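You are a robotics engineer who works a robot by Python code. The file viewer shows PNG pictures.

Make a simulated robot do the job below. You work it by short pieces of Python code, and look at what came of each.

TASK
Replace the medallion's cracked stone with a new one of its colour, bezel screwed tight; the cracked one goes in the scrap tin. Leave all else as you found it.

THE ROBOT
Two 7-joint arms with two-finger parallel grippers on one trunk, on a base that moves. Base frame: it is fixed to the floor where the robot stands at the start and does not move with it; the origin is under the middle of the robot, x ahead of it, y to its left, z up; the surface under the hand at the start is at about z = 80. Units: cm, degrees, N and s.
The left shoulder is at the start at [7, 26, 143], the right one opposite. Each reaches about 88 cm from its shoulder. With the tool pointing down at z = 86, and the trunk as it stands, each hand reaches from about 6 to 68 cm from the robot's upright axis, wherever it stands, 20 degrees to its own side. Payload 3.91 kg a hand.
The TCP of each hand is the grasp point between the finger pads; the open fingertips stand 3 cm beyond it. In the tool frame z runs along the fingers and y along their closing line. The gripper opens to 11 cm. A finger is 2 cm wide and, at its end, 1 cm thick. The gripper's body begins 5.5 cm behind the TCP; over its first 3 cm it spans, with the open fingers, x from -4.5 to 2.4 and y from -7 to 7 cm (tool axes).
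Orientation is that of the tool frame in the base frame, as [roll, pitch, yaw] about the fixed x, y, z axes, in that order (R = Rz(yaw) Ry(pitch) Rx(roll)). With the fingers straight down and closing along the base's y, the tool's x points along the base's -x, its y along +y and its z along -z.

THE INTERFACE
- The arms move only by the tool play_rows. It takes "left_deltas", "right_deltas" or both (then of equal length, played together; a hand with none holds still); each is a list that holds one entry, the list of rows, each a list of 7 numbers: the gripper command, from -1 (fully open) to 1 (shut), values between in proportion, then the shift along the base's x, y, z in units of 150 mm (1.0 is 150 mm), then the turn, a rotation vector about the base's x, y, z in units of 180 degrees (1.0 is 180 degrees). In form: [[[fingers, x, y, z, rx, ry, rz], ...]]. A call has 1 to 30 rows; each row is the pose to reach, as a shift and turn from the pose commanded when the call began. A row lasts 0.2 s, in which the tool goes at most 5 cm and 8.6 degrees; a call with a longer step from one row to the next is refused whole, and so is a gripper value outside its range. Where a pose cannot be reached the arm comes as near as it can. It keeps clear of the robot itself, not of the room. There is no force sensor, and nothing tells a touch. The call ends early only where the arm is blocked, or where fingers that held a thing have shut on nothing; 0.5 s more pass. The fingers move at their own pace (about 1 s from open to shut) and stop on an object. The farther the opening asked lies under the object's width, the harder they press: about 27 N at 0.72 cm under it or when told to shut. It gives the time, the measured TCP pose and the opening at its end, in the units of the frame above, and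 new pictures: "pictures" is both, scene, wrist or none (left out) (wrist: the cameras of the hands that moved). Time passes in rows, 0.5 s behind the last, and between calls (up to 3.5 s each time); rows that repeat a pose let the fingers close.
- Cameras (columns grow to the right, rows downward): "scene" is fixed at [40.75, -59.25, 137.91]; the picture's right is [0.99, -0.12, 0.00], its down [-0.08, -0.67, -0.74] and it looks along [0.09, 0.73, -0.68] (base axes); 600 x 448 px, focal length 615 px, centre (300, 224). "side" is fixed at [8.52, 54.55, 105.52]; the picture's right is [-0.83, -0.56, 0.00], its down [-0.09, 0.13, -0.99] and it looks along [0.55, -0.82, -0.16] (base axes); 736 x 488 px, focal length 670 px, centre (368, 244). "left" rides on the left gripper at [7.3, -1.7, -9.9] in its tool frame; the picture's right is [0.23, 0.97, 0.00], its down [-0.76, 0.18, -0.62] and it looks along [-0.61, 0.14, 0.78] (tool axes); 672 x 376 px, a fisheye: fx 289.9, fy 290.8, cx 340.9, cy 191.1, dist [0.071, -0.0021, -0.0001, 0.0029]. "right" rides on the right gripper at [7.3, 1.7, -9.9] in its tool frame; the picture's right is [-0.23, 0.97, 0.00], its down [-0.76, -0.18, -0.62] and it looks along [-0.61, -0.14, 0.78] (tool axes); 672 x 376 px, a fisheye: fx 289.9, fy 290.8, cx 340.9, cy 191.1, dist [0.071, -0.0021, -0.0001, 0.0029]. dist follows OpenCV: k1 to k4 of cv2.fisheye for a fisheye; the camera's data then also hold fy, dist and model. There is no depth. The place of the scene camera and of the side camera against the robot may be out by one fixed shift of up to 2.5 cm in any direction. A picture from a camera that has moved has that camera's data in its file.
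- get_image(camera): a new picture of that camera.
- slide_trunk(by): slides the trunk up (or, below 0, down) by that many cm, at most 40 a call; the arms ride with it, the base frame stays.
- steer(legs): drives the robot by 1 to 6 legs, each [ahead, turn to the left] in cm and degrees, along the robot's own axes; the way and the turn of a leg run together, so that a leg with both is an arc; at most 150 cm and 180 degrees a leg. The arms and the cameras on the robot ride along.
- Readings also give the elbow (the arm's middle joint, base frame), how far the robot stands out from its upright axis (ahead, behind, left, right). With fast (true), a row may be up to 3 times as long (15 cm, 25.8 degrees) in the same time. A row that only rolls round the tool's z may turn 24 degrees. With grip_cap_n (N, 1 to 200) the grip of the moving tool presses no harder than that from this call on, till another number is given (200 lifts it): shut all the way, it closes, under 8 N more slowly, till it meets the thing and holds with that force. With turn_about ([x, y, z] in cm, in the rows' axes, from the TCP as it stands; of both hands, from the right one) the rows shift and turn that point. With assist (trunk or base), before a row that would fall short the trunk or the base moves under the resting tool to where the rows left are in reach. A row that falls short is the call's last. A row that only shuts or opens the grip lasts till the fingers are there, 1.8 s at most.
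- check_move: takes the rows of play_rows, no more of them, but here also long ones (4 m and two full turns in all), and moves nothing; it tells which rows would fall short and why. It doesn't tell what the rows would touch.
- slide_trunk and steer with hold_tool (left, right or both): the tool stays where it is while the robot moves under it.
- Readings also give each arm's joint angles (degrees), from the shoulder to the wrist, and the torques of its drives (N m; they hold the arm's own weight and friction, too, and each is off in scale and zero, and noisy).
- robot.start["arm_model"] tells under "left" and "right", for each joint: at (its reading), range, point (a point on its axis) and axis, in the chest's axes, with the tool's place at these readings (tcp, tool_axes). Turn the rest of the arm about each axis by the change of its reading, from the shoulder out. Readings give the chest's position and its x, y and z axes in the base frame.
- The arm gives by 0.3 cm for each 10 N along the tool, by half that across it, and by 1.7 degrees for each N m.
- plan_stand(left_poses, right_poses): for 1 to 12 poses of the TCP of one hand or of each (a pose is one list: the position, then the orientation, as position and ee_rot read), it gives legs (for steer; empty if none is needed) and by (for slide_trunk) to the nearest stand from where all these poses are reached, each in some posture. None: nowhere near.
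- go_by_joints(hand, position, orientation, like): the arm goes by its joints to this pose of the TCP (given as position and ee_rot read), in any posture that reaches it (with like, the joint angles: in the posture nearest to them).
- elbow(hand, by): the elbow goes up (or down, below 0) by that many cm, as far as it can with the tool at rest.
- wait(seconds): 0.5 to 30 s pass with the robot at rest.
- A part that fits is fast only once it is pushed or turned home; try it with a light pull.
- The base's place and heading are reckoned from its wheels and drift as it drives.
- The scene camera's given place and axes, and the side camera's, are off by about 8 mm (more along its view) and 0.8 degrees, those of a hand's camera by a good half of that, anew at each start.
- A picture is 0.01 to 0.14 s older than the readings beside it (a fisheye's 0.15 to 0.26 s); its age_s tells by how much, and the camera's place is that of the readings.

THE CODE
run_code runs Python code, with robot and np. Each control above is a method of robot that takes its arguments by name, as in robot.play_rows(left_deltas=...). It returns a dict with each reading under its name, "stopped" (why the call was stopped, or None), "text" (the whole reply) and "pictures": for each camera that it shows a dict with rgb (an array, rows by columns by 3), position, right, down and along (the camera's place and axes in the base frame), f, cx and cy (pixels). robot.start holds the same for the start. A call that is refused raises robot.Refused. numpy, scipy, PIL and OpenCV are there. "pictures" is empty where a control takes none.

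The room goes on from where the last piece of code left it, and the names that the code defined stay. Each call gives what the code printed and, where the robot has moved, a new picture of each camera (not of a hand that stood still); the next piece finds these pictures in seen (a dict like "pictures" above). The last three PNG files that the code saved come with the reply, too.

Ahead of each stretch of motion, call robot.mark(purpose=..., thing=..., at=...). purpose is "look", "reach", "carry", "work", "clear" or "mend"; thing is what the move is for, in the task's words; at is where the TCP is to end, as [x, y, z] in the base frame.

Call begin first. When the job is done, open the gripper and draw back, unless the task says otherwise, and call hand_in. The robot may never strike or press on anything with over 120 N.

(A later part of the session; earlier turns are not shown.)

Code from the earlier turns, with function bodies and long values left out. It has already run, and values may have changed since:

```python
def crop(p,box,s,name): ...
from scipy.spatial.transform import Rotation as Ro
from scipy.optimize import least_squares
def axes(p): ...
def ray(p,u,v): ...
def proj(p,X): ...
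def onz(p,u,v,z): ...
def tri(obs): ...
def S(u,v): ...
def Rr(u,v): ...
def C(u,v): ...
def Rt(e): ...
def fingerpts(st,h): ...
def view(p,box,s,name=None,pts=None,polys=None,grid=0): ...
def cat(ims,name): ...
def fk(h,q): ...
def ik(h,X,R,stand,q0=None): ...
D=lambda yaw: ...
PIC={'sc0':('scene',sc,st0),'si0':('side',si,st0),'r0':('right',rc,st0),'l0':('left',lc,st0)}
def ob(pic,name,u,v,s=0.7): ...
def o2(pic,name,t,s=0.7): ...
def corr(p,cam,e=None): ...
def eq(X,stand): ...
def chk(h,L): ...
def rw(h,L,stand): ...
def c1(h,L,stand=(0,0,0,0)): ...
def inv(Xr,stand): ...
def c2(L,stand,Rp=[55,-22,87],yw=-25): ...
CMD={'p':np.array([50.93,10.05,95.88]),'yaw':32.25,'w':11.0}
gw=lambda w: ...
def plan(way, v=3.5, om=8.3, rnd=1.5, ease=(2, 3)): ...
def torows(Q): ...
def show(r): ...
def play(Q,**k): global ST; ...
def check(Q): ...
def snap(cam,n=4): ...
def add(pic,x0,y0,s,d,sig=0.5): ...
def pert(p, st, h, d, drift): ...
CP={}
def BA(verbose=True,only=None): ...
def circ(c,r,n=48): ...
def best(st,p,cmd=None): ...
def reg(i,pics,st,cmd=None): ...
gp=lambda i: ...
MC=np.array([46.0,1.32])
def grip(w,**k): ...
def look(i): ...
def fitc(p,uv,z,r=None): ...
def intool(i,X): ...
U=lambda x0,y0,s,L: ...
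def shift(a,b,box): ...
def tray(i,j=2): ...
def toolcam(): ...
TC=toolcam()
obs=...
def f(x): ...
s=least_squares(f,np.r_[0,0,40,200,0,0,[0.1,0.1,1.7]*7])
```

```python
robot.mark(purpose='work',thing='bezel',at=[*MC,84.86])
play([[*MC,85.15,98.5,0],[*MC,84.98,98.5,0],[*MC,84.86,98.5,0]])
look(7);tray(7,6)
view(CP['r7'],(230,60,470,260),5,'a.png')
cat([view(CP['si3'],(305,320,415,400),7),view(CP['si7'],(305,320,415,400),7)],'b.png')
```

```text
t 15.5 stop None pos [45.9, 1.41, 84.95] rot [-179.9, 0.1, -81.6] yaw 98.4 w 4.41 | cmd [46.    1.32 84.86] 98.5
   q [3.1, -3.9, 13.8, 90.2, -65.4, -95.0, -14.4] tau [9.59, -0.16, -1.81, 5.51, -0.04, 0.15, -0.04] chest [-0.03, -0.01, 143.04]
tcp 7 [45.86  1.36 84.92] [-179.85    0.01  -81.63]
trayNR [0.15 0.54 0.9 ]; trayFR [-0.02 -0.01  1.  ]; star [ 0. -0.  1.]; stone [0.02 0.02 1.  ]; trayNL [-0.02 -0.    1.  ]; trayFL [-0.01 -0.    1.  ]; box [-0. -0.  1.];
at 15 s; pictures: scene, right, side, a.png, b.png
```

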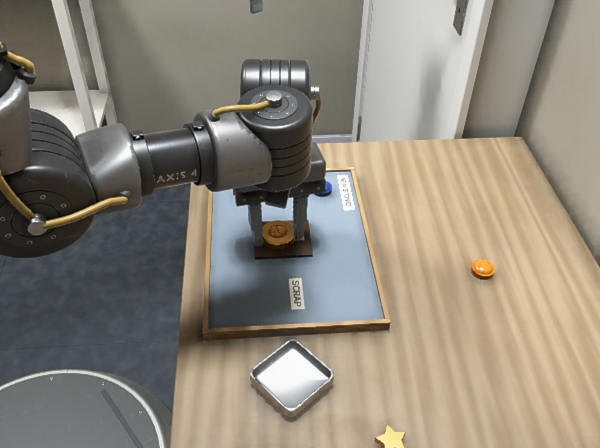

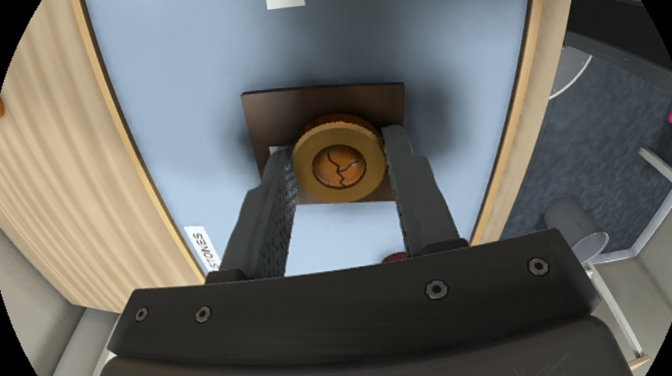

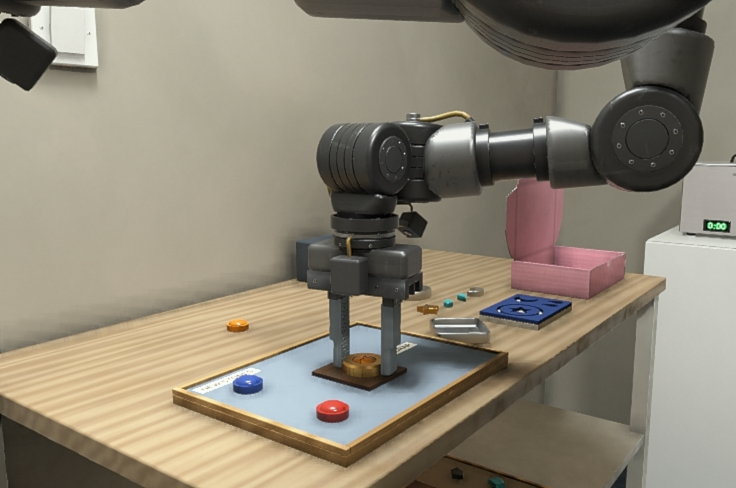

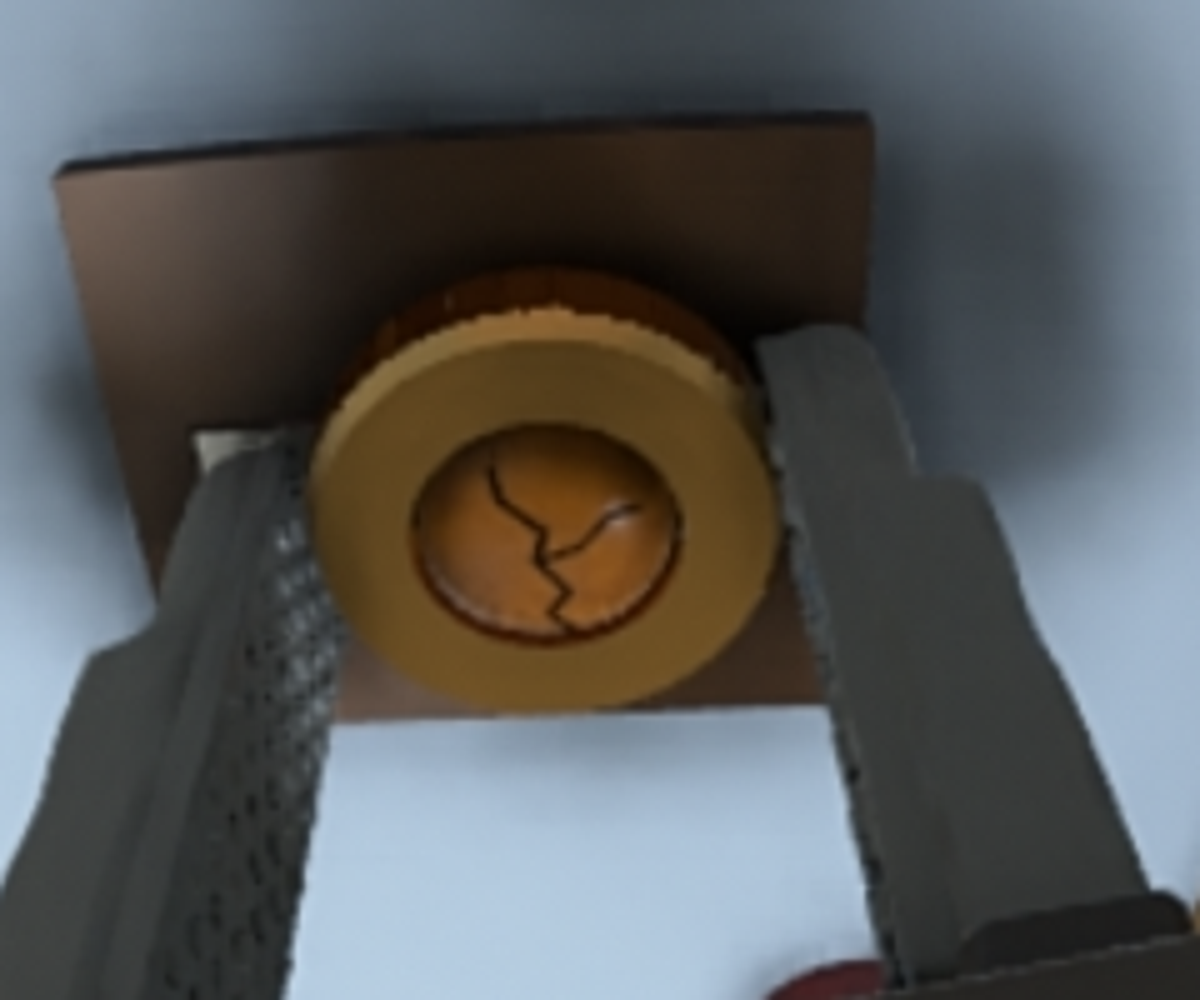

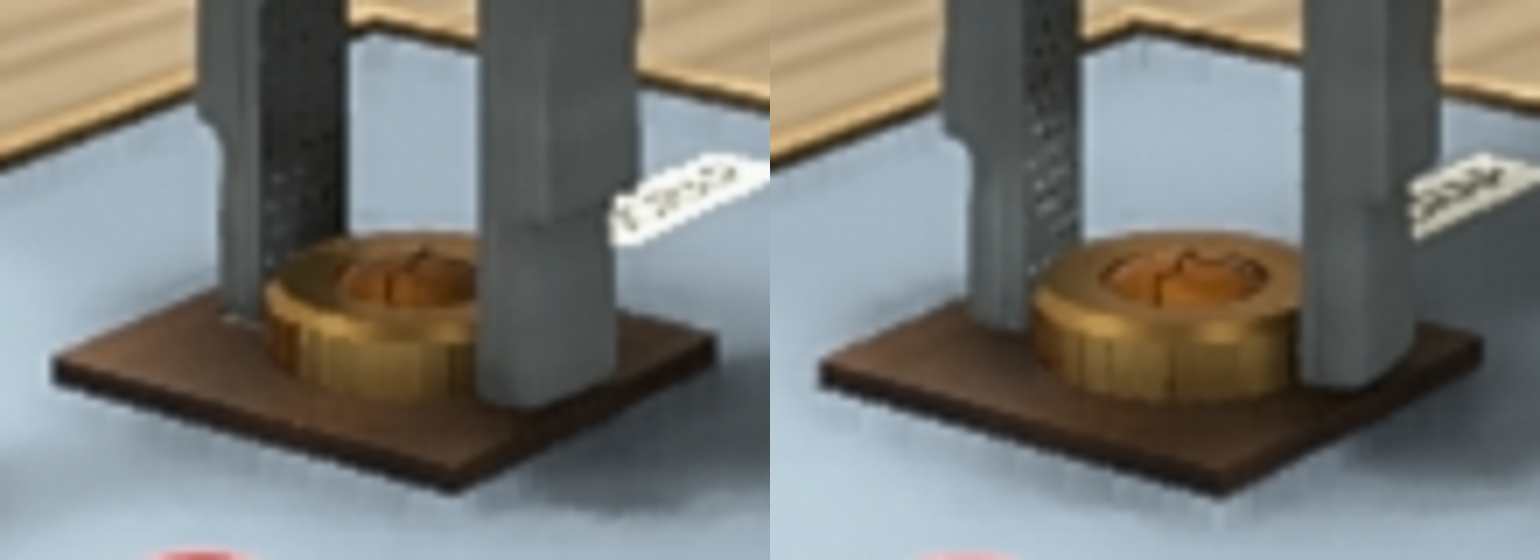

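```python
def twist(y1,z1,ecc,om=14,C=None,ease=(1,1)):
    u=lambda y:np.array([np.cos(np.radians(y)),np.sin(np.radians(y))])
    C0=CMD['p'][:2]+ecc*u(CMD['yaw']);C=C0 if C is None else np.array(C)
    Q=plan([([*CMD['p'][:2],z1],y1,CMD['w'])],om=om,ease=ease)
    for i,q in enumerate(Q): q[:2]=C0+(C-C0)*(i+1)/len(Q)-ecc*u(q[3])
    return Q
Q=twist(262,84.98,0.12);t=check(Q);print(t)
if 'every row' in t:
    robot.mark(purpose='work',thing='bezel',at=Q[-1,:3].tolist())
    play(Q);look(8);tray(8,7)
    view(CP['r8'],(230,60,470,260),5,'a.png')
    cat([view(CP['si8'],(305,320,415,400),8),view(CP['sc8'],(230,190,330,270),8)],'b.png')
```

```text
every row is in reach
t 18.4 stop None pos [45.89, 1.54, 84.96] rot [179.7, 0.0, 81.9] yaw 261.9 w 4.41 | cmd [46.    1.56 84.98] 262.0
   q [5.1, -4.6, 16.0, 87.9, -76.8, -95.9, -168.6] tau [11.56, -2.01, -1.57, 5.43, -0.07, 0.51, -0.03] chest [-0.03, -0.03, 143.0]
tcp 8 [45.87  1.53 84.97] [179.79  -0.09  81.95]
trayNR [-0.65 -0.35  0.86]; trayFR [-0.49 -0.02  0.96]; star [-0.01 -0.    1.  ]; stone [-0.01 -0.01  1.  ]; trayNL [0.44 0.25 0.98]; trayFL [0.17 0.13 0.99]; box [0.01 0.   1.  ];
at 18 s; pictures: scene, right, side, a.png, b.png
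```

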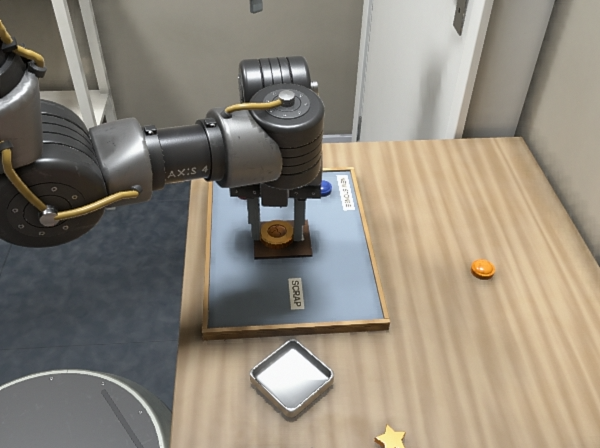

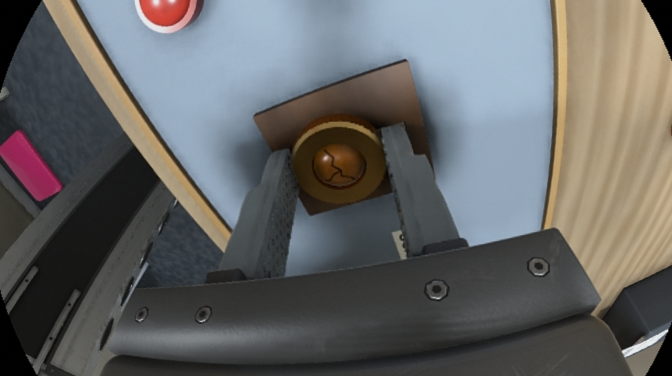

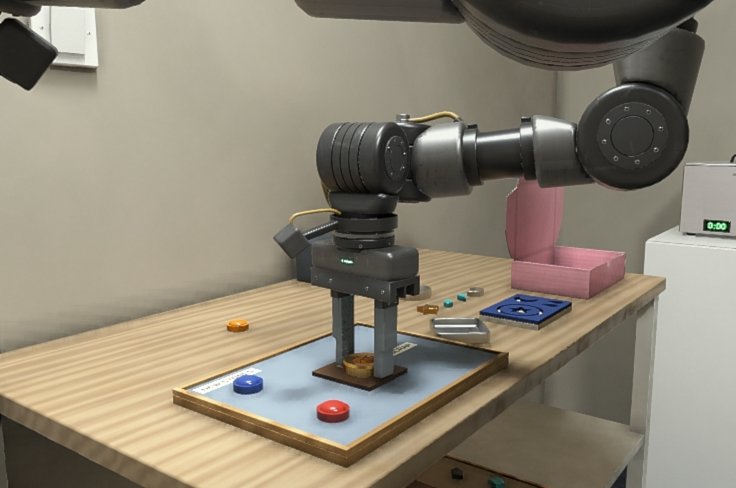

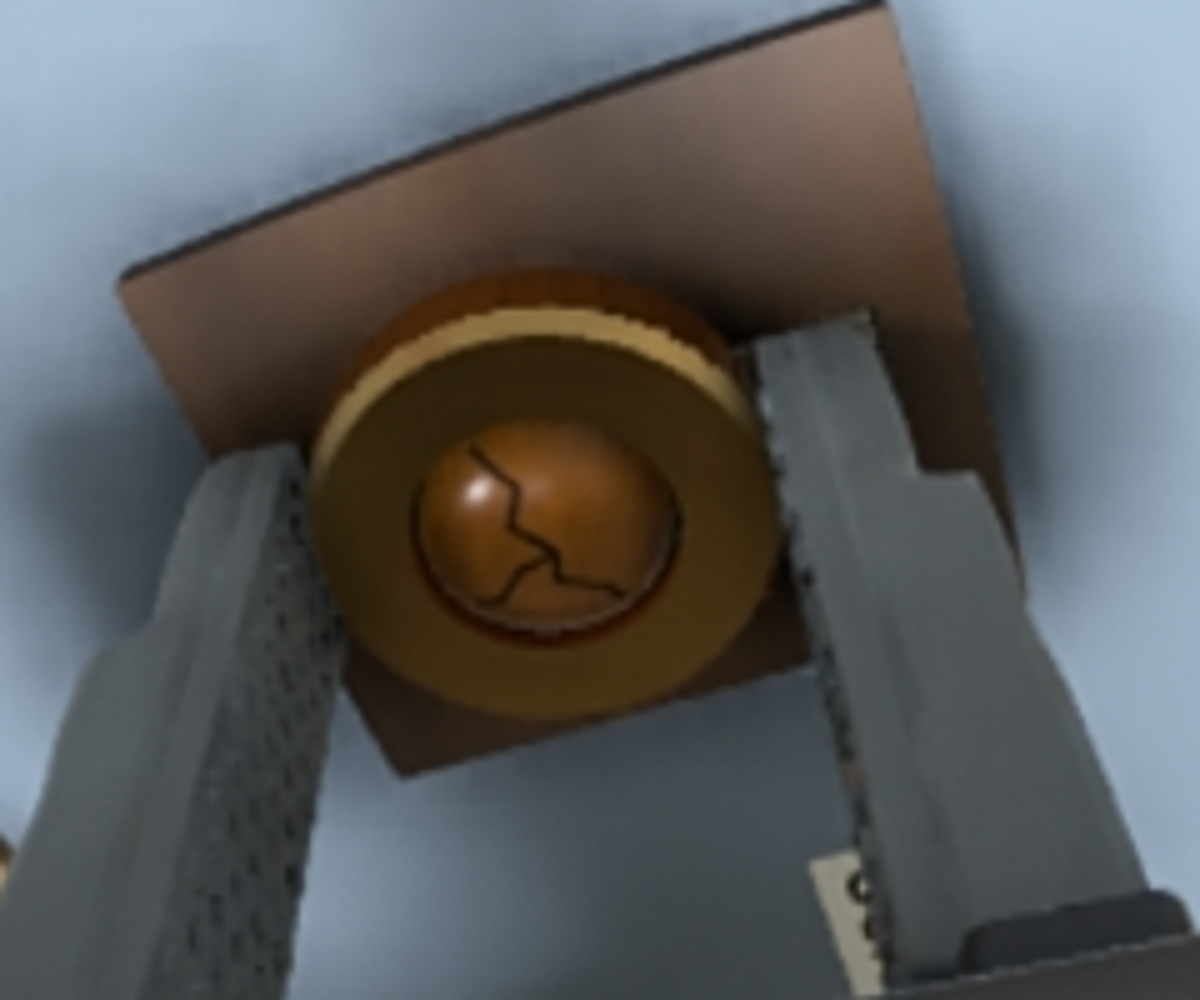

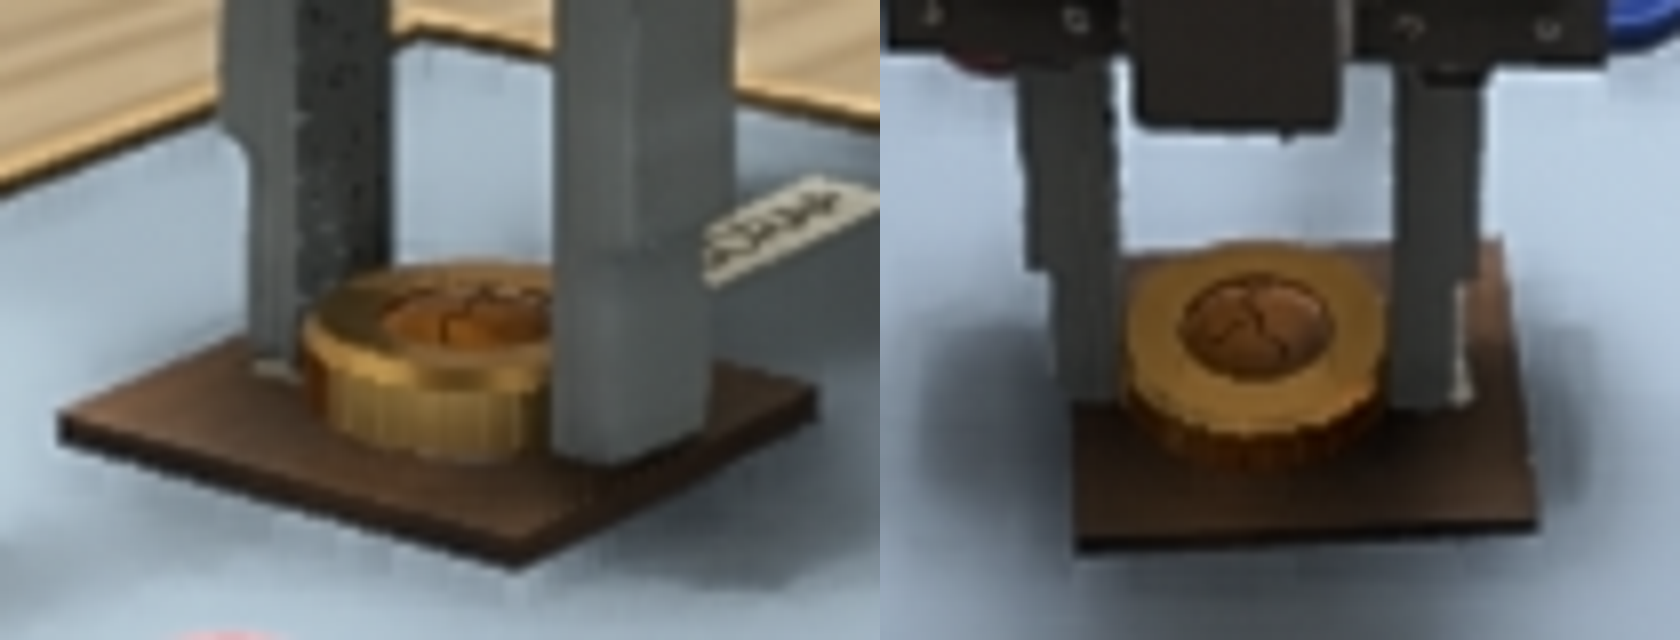

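```python
p=CMD['p'].copy()
robot.mark(purpose='work',thing='bezel',at=(p+[0,0,0.22]).tolist())
play([[*(p+[0,0,0.11]),262,0],[*(p+[0,0,0.22]),262,0]])
look(9);tray(9,8)
def rel(i,j):
    for n,c,b in(('stone in hand cam','r',(326,152,354,180)),('bezel in hand cam','r',(310,118,370,135))): print(n,shift(PIC[c+str(i)][1],PIC[c+str(j)][1],b))
rel(3,8);rel(8,9);print(shift(CP['r8'],CP['r9'],(245,100,275,130)))
cat([view(CP['r8'],(270,100,420,220),5),view(CP['r9'],(270,100,420,220),5)],'a.png')
```

```text
t 19.2 stop None pos [45.91, 1.65, 85.06] rot [179.8, 0.0, 82.0] yaw 262.0 w 4.41 | cmd [46.    1.56 85.2 ] 262.0
   q [5.4, -5.2, 17.1, 88.0, -77.1, -96.7, -169.4] tau [12.39, -0.73, -2.01, 5.68, 0.07, 0.02, 0.06] chest [-0.04, -0.01, 143.0]
tcp 9 [45.94  1.56 85.1 ] [179.84  -0.05  81.96]
trayNR [-0.05 -0.13  0.98]; trayFR [ 0.01 -0.04  1.  ]; star [0.01 0.01 1.  ]; stone [-0.02 -0.03  1.  ]; trayNL [-0.07 -0.    1.  ]; trayFL [-0.07  0.01  1.  ]; box [ 0. -0.  1.]; 
stone in hand cam [ 0.14 -1.09  0.97]
bezel in hand cam [-0.13 -0.22  0.99]
stone in hand cam [ 0.17 -0.11  0.99]
bezel in hand cam [-0.03  0.01  1.  ]
[ 0.79 -0.77  1.  ]
at 19 s; pictures: scene, side, a.png
```

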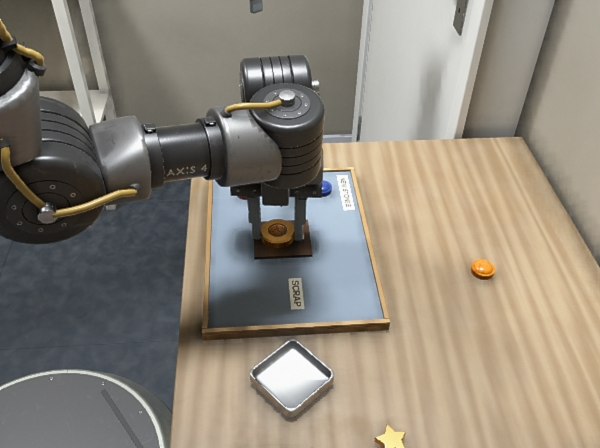

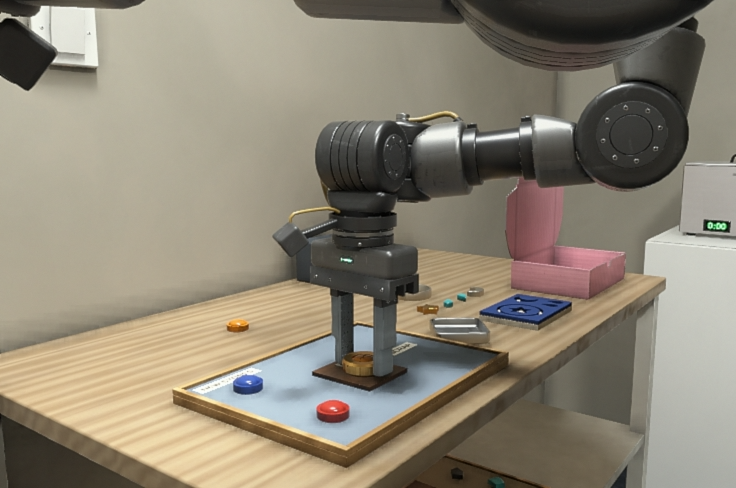

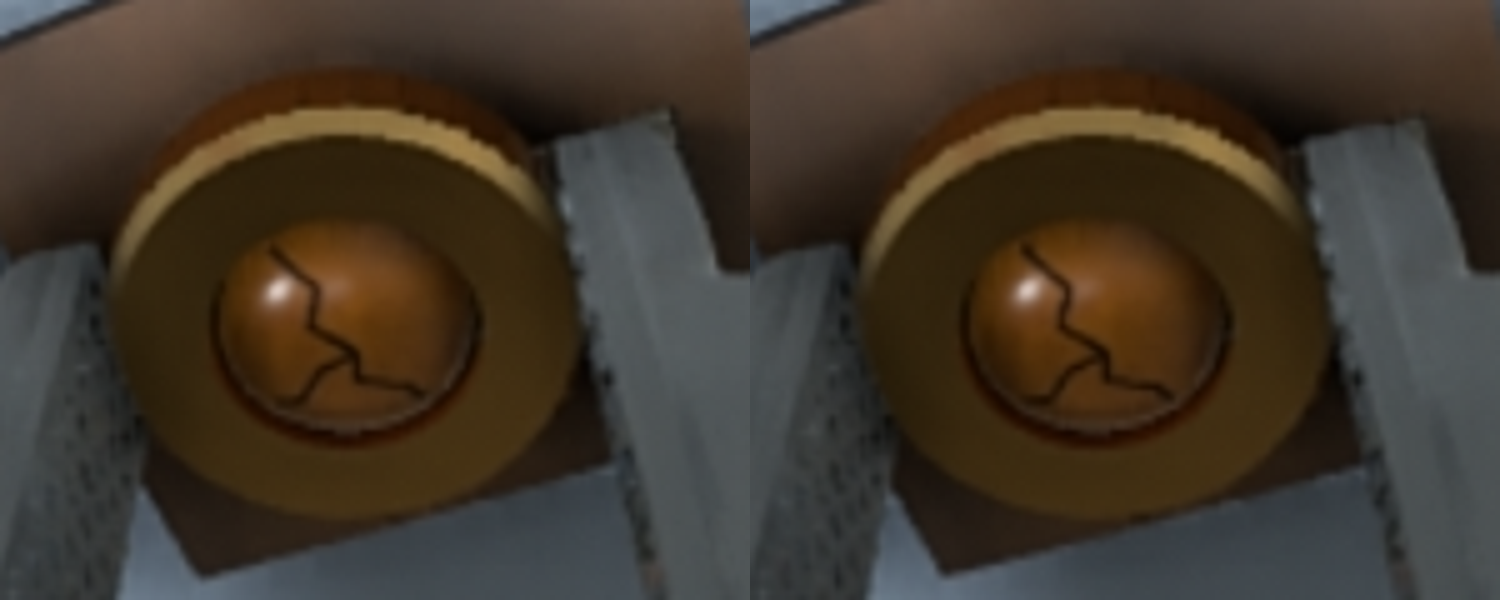

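```python
print('hand',shift(CP['si8'],CP['si9'],(320,255,400,300)),'bezel',shift(CP['si8'],CP['si9'],(346,364,372,380)),'stone',shift(CP['si8'],CP['si9'],(357,356,369,362)))
print('scene stone',shift(CP['sc8'],CP['sc9'],(271,226,283,235)),'scene hand',shift(CP['sc8'],CP['sc9'],(240,180,320,210)))
for b in((300,200,330,225),(245,100,275,130),(390,52,420,80)): print(shift(CP['r8'],CP['r9'],b))
cat([view(CP['si%d'%i],(335,343,395,383),9) for i in(3,8,9)],'b.png')
cat([view(CP['sc%d'%i],(250,210,310,260),9) for i in(3,8,9)],'a.png')
```

```text
hand [-0.65 -1.47  0.97] bezel [-0.35 -1.35  0.83] stone None
scene stone [ 0.33 -0.93  0.72] scene hand [ 0.64 -0.92  0.99]
[-0.9  -0.49  0.99]
[ 0.79 -0.77  1.  ]
[0.94 1.63 0.99]
at 19 s; pictures: b.png, a.png
```

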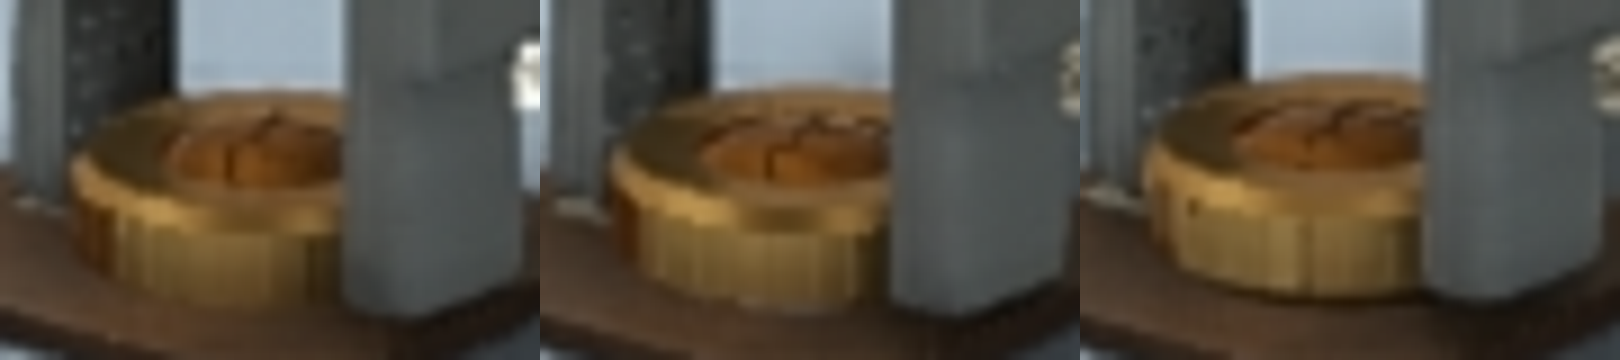

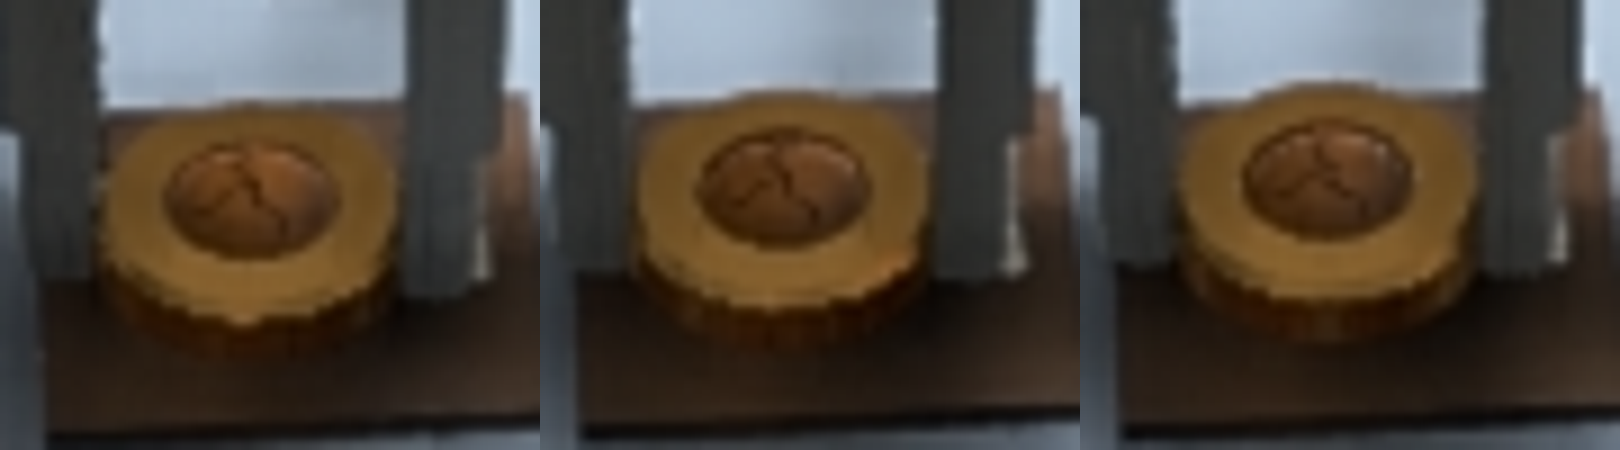

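```python
MC=np.array([45.93,1.38])
robot.mark(purpose='work',thing='bezel',at=[*MC,84.97])
p=CMD['p'].copy()
Q0=np.array([[p[0],p[1],85.05,262,0],[p[0],p[1],84.94,262,0],[p[0],p[1],84.94,262,5.8]])
keep=dict(CMD);CMD.update(p=Q0[-1,:3].copy(),w=5.8)
Q1=plan([([*MC,84.97],-100,5.8)],om=22,ease=(2,2));CMD.update(keep)
Q=np.r_[Q0,Q1];print(len(Q),check(Q))
play(Q);look(10)
view(CP['r10'],(230,60,470,260),5,'a.png')
print(shift(CP['r3'],CP['r10'],(310,118,370,200)))
```

```text
22 every row is in reach
t 24.2 stop None pos [46.01, 1.5, 84.97] rot [-179.6, -0.1, 79.7] yaw -100.3 w 5.84 | cmd [45.93  1.38 84.97] -100.0
   q [4.4, 3.6, -23.9, 89.5, 68.8, -95.7, 87.5] tau [9.99, -1.06, -0.65, 5.43, -0.15, 0.04, 0.02] chest [0.0, 0.01, 143.0]
tcp 10 [45.94  1.48 84.94] [-179.66   -0.07   79.63]
[-1.41 -2.96  0.94]
at 24 s; pictures: scene, right, side, a.png
```

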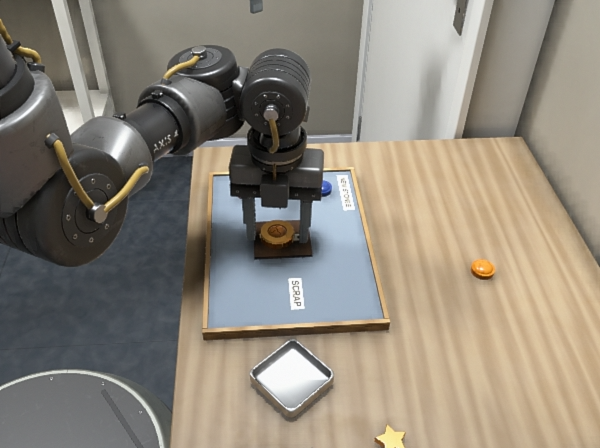

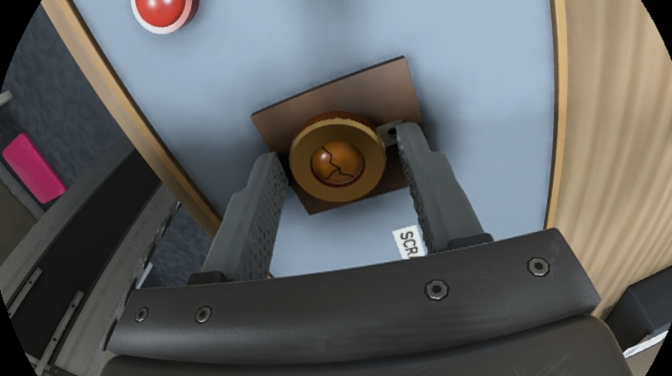

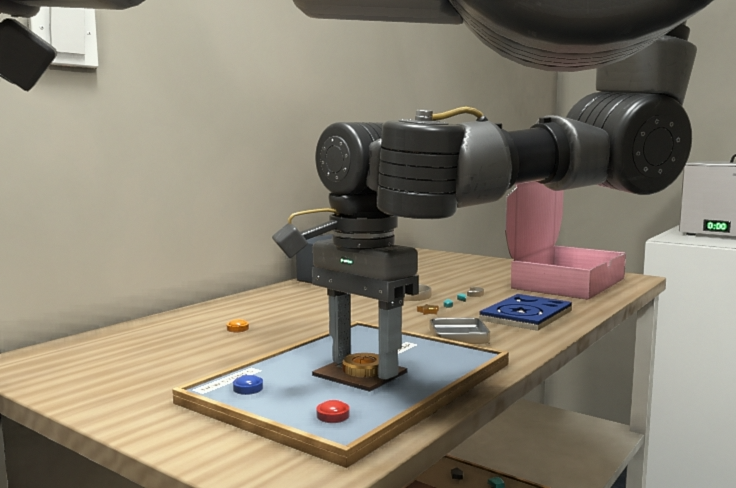

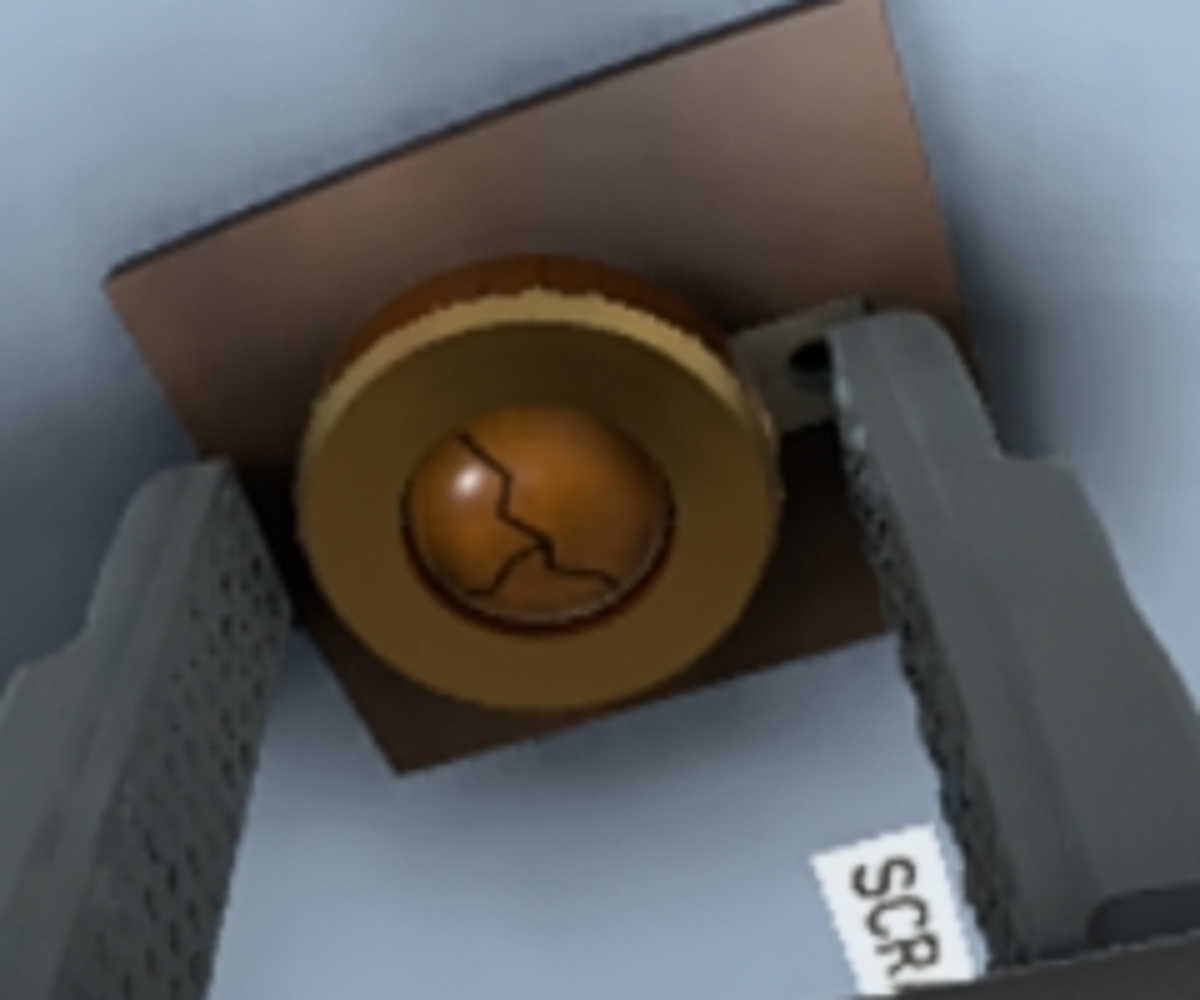

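```python
MC=np.array([45.88,1.41])
robot.mark(purpose='work',thing='bezel',at=[*MC,85.15])
play([[*MC,84.97,-100,5.0],[*MC,84.97,-100,0]]);look(11)
play(twist(20,85.15,0.0,C=MC+[0.04,0]));look(12);tray(12,10)
def pair(i,j):
    cat([view(CP['r%d'%i],(250,80,430,230),4),view(CP['r%d'%j],(250,80,430,230),4)],'a.png')
    cat([view(CP['si%d'%k],(330,338,400,388),10) for k in(i,j)],'b.png')
pair(11,12)
```

```text
t 25.8 stop None pos [45.82, 1.38, 84.91] rot [179.8, -0.1, 79.9] yaw -100.1 w 4.42 | cmd [45.88  1.41 84.97] -100.0
   q [4.3, 3.5, -24.1, 89.6, 68.9, -95.2, 87.4] tau [9.86, -1.32, -0.01, 5.06, -0.13, 0.05, 0.0] chest [-0.03, -0.01, 143.0]
tcp 11 [45.8   1.4  84.93] [179.88  -0.13  79.88]
t 28.2 stop None pos [45.87, 1.41, 85.08] rot [179.7, 0.2, -159.7] yaw 20.3 w 4.42 | cmd [45.92  1.41 85.15] 20.0
   q [-2.2, 1.4, -9.5, 96.4, 15.4, -93.8, 6.2] tau [7.59, -0.18, -0.46, 6.54, -0.07, -0.52, -0.03] chest [0.02, 0.0, 143.0]
tcp 12 [45.87  1.39 85.09] [ 179.82    0.26 -159.75]
trayNR [0.39 0.59 0.87]; trayFR [-0.58  0.24  0.95]; star [0. 0. 1.]; stone [-0.02  0.01  1.  ]; trayNL [1.28 0.02 0.99]; trayFL [0.78 0.12 1.  ]; box [0.   0.02 1.  ];
at 28 s; pictures: scene, right, side, a.png, b.png
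```

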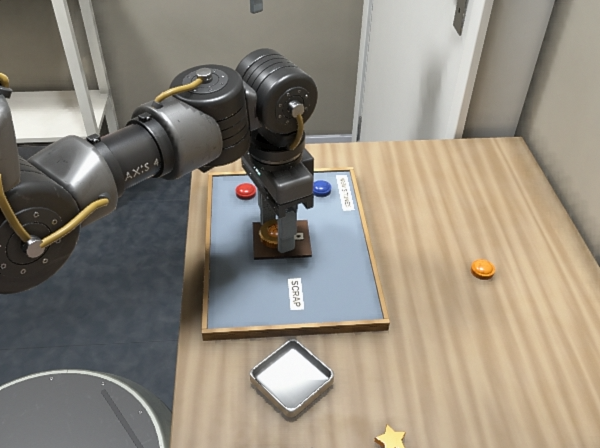

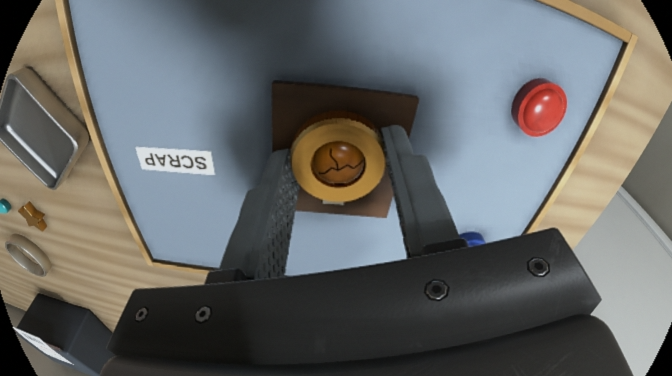

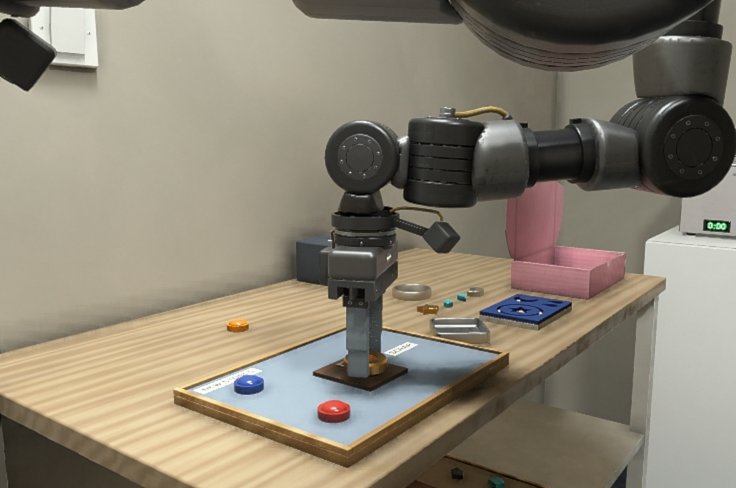

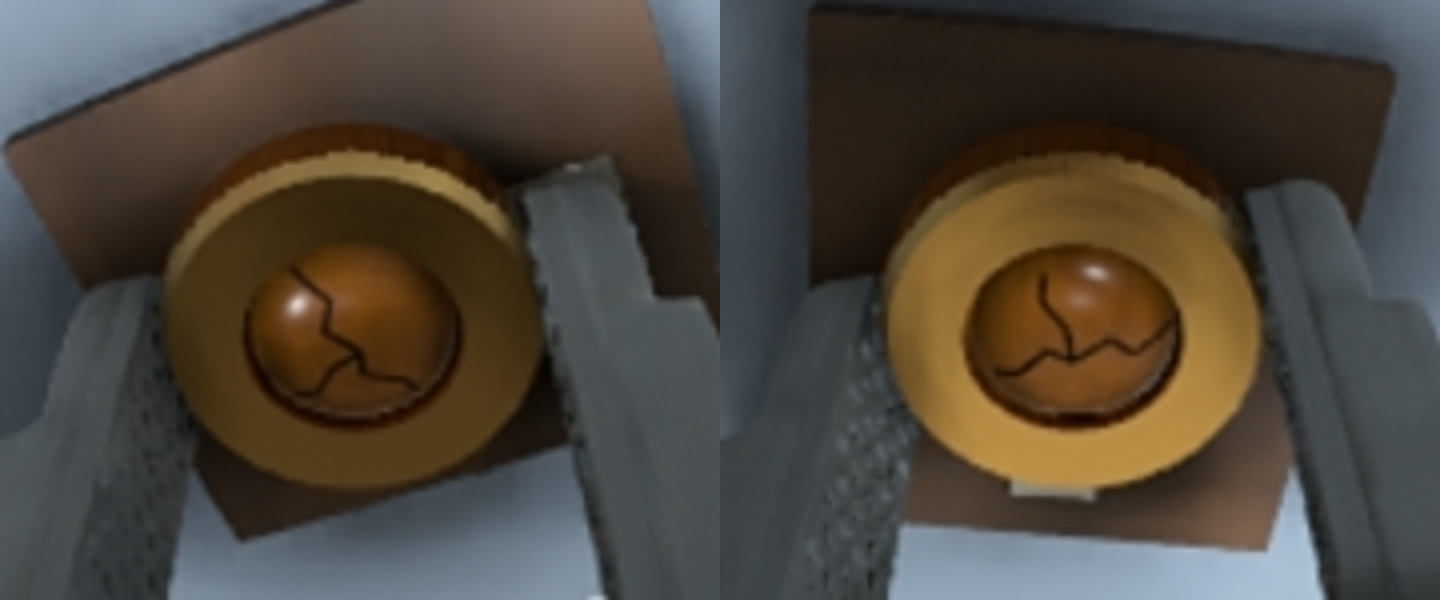

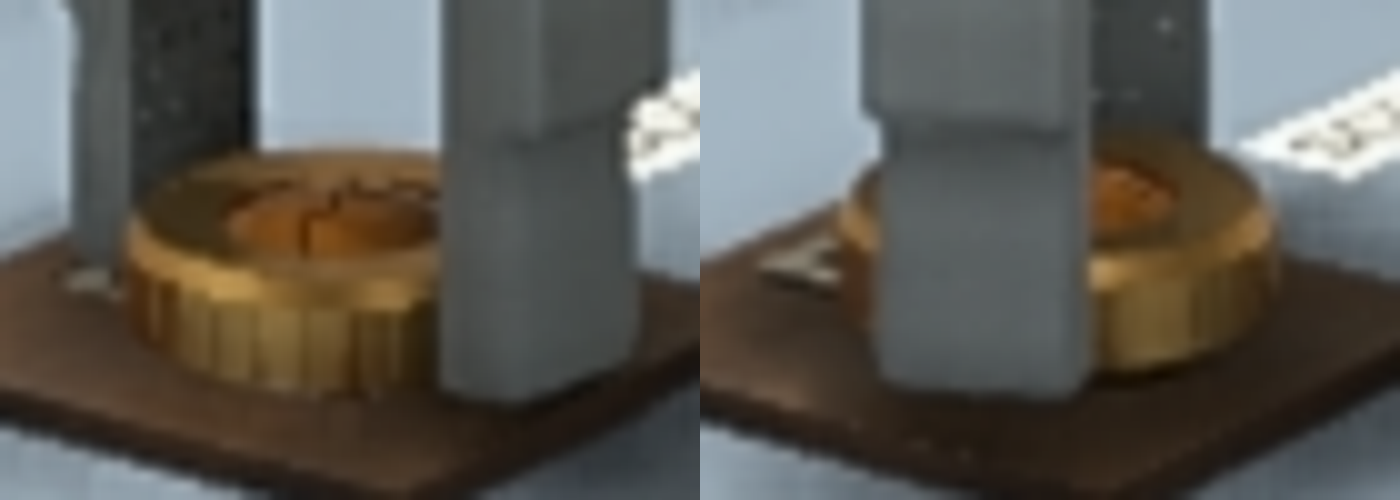

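```python
robot.mark(purpose='work',thing='bezel',at=[45.92,1.41,85.19])
play(twist(140,85.19,0.0));look(13);tray(13,12)
pair(12,13)
```

```text
t 30.7 stop None pos [45.82, 1.46, 85.11] rot [-179.9, 0.1, -39.7] yaw 140.3 w 4.42 | cmd [45.92  1.41 85.19] 140.0
   q [-0.7, -3.0, 6.8, 94.7, -37.2, -94.7, -77.8] tau [9.3, -0.98, -1.24, 6.93, -0.18, 0.08, 0.03] chest [-0.02, -0.03, 143.0]
tcp 13 [45.76  1.44 85.16] [-179.98    0.11  -39.78]
trayNR [0.46 0.47 0.56]; trayFR [0.02 0.24 0.98]; star [-0.01 -0.    1.  ]; stone [0.01 0.   1.  ]; trayNL [ 0.71 -0.16  0.99]; trayFL [ 0.47 -0.11  0.95]; box [0.   0.01 1.  ];
at 31 s; pictures: scene, right, side, a.png, b.png
```

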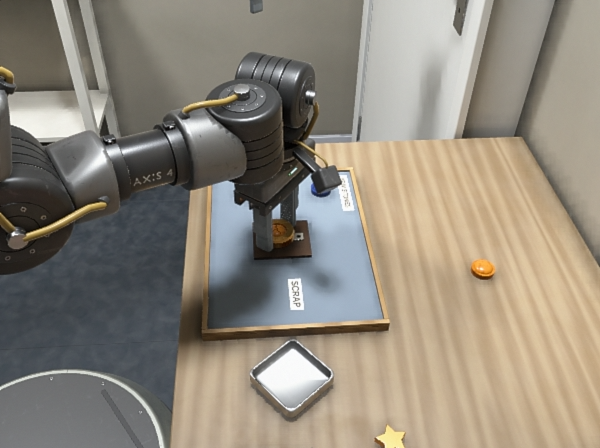

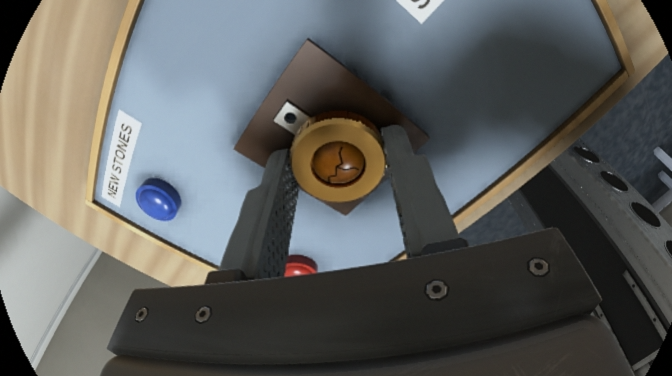

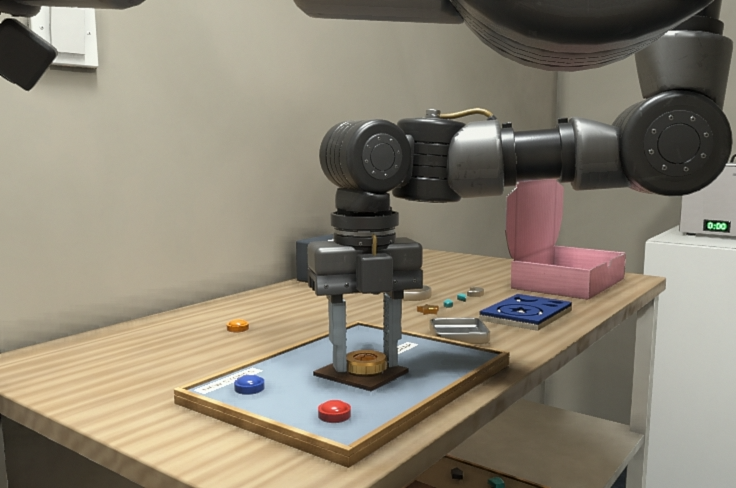

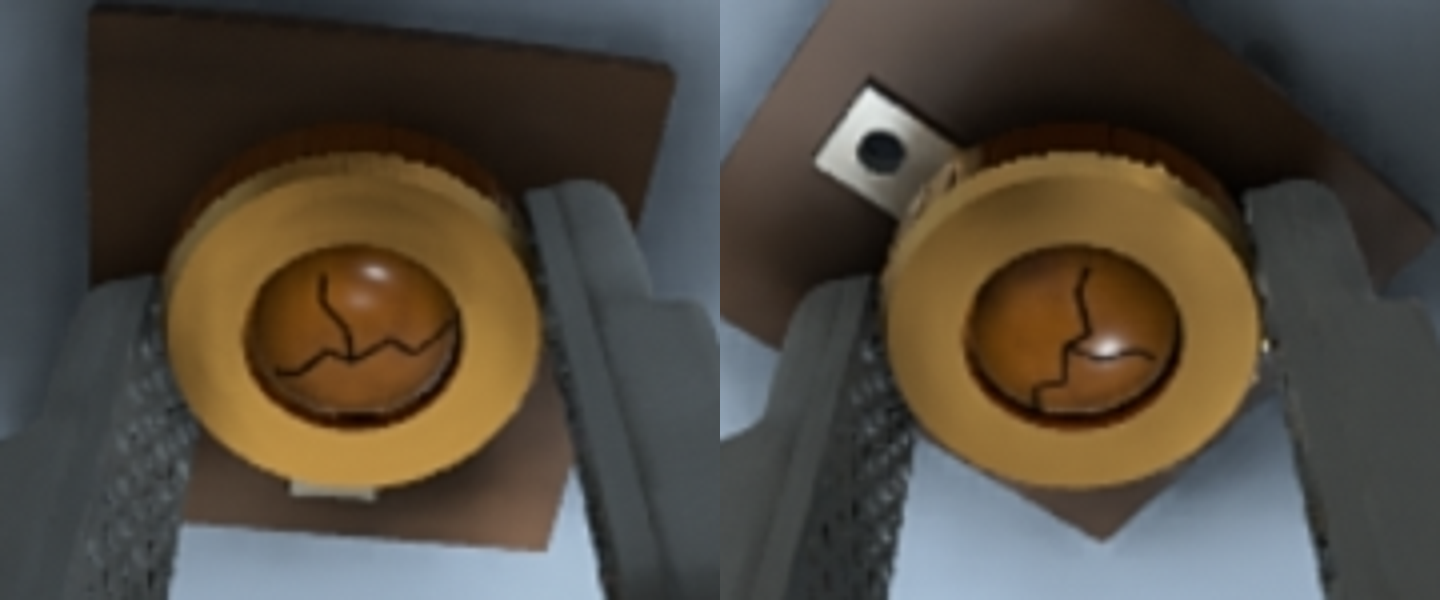

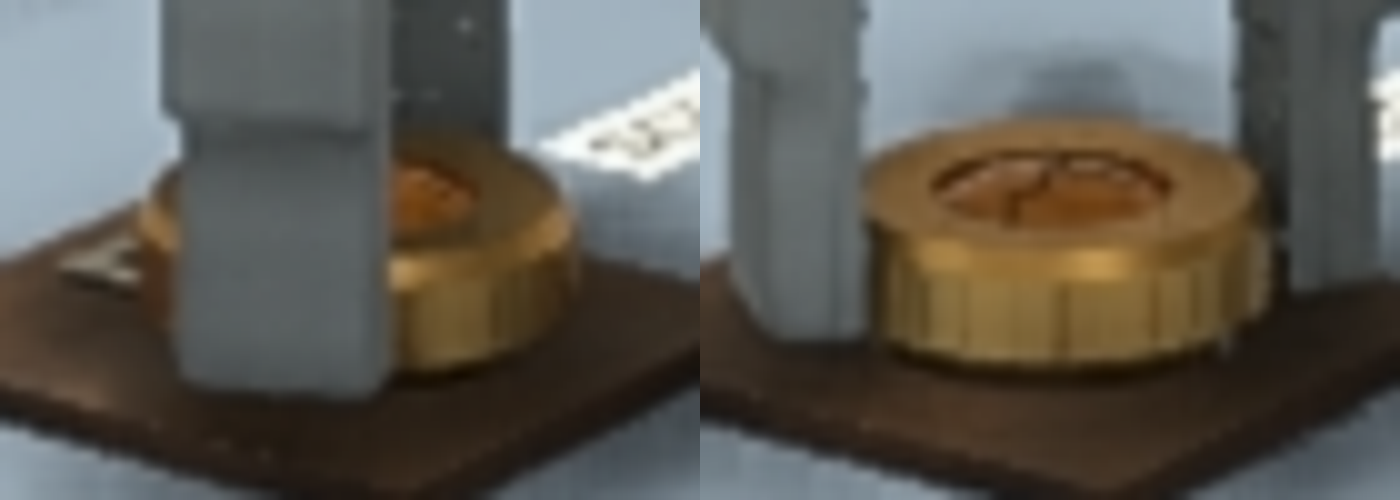

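```python
for y in (272,266,260,250,240):
    Q=twist(y,85.23,0.0);t=check(Q);print(y,t)
    if 'every row' in t: break
robot.mark(purpose='work',thing='bezel',at=[45.92,1.41,85.23])
play(Q);look(14);tray(14,13)
pair(11,14);rel(11,14)
```

```text
272 every row is in reach
t 33.4 stop None pos [45.91, 1.4, 85.07] rot [179.8, -0.1, 92.2] yaw 272.2 w 4.42 | cmd [45.92  1.41 85.23] 272.0
   q [6.3, -5.2, 18.0, 86.6, -83.5, -96.9, -174.0] tau [11.39, -1.59, -1.79, 4.52, -0.14, 0.39, -0.01] chest [0.09, -0.17, 142.95]
tcp 14 [45.88  1.45 85.06] [179.79  -0.06  92.18]
trayNR [ 0.5  -0.25  0.74]; trayFR [ 0.18 -0.52  0.99]; star [-0.   -0.01  1.  ]; stone [-0.01 -0.01  1.  ]; trayNL [-0.75  0.33  0.98]; trayFL [-0.85  0.23  0.99]; box [-0.01 -0.02  1.  ]; 
stone in hand cam [-0.43 -3.3   0.58]
bezel in hand cam [-0.05 -0.25  0.98]
at 33 s; pictures: scene, right, side, a.png, b.png
```

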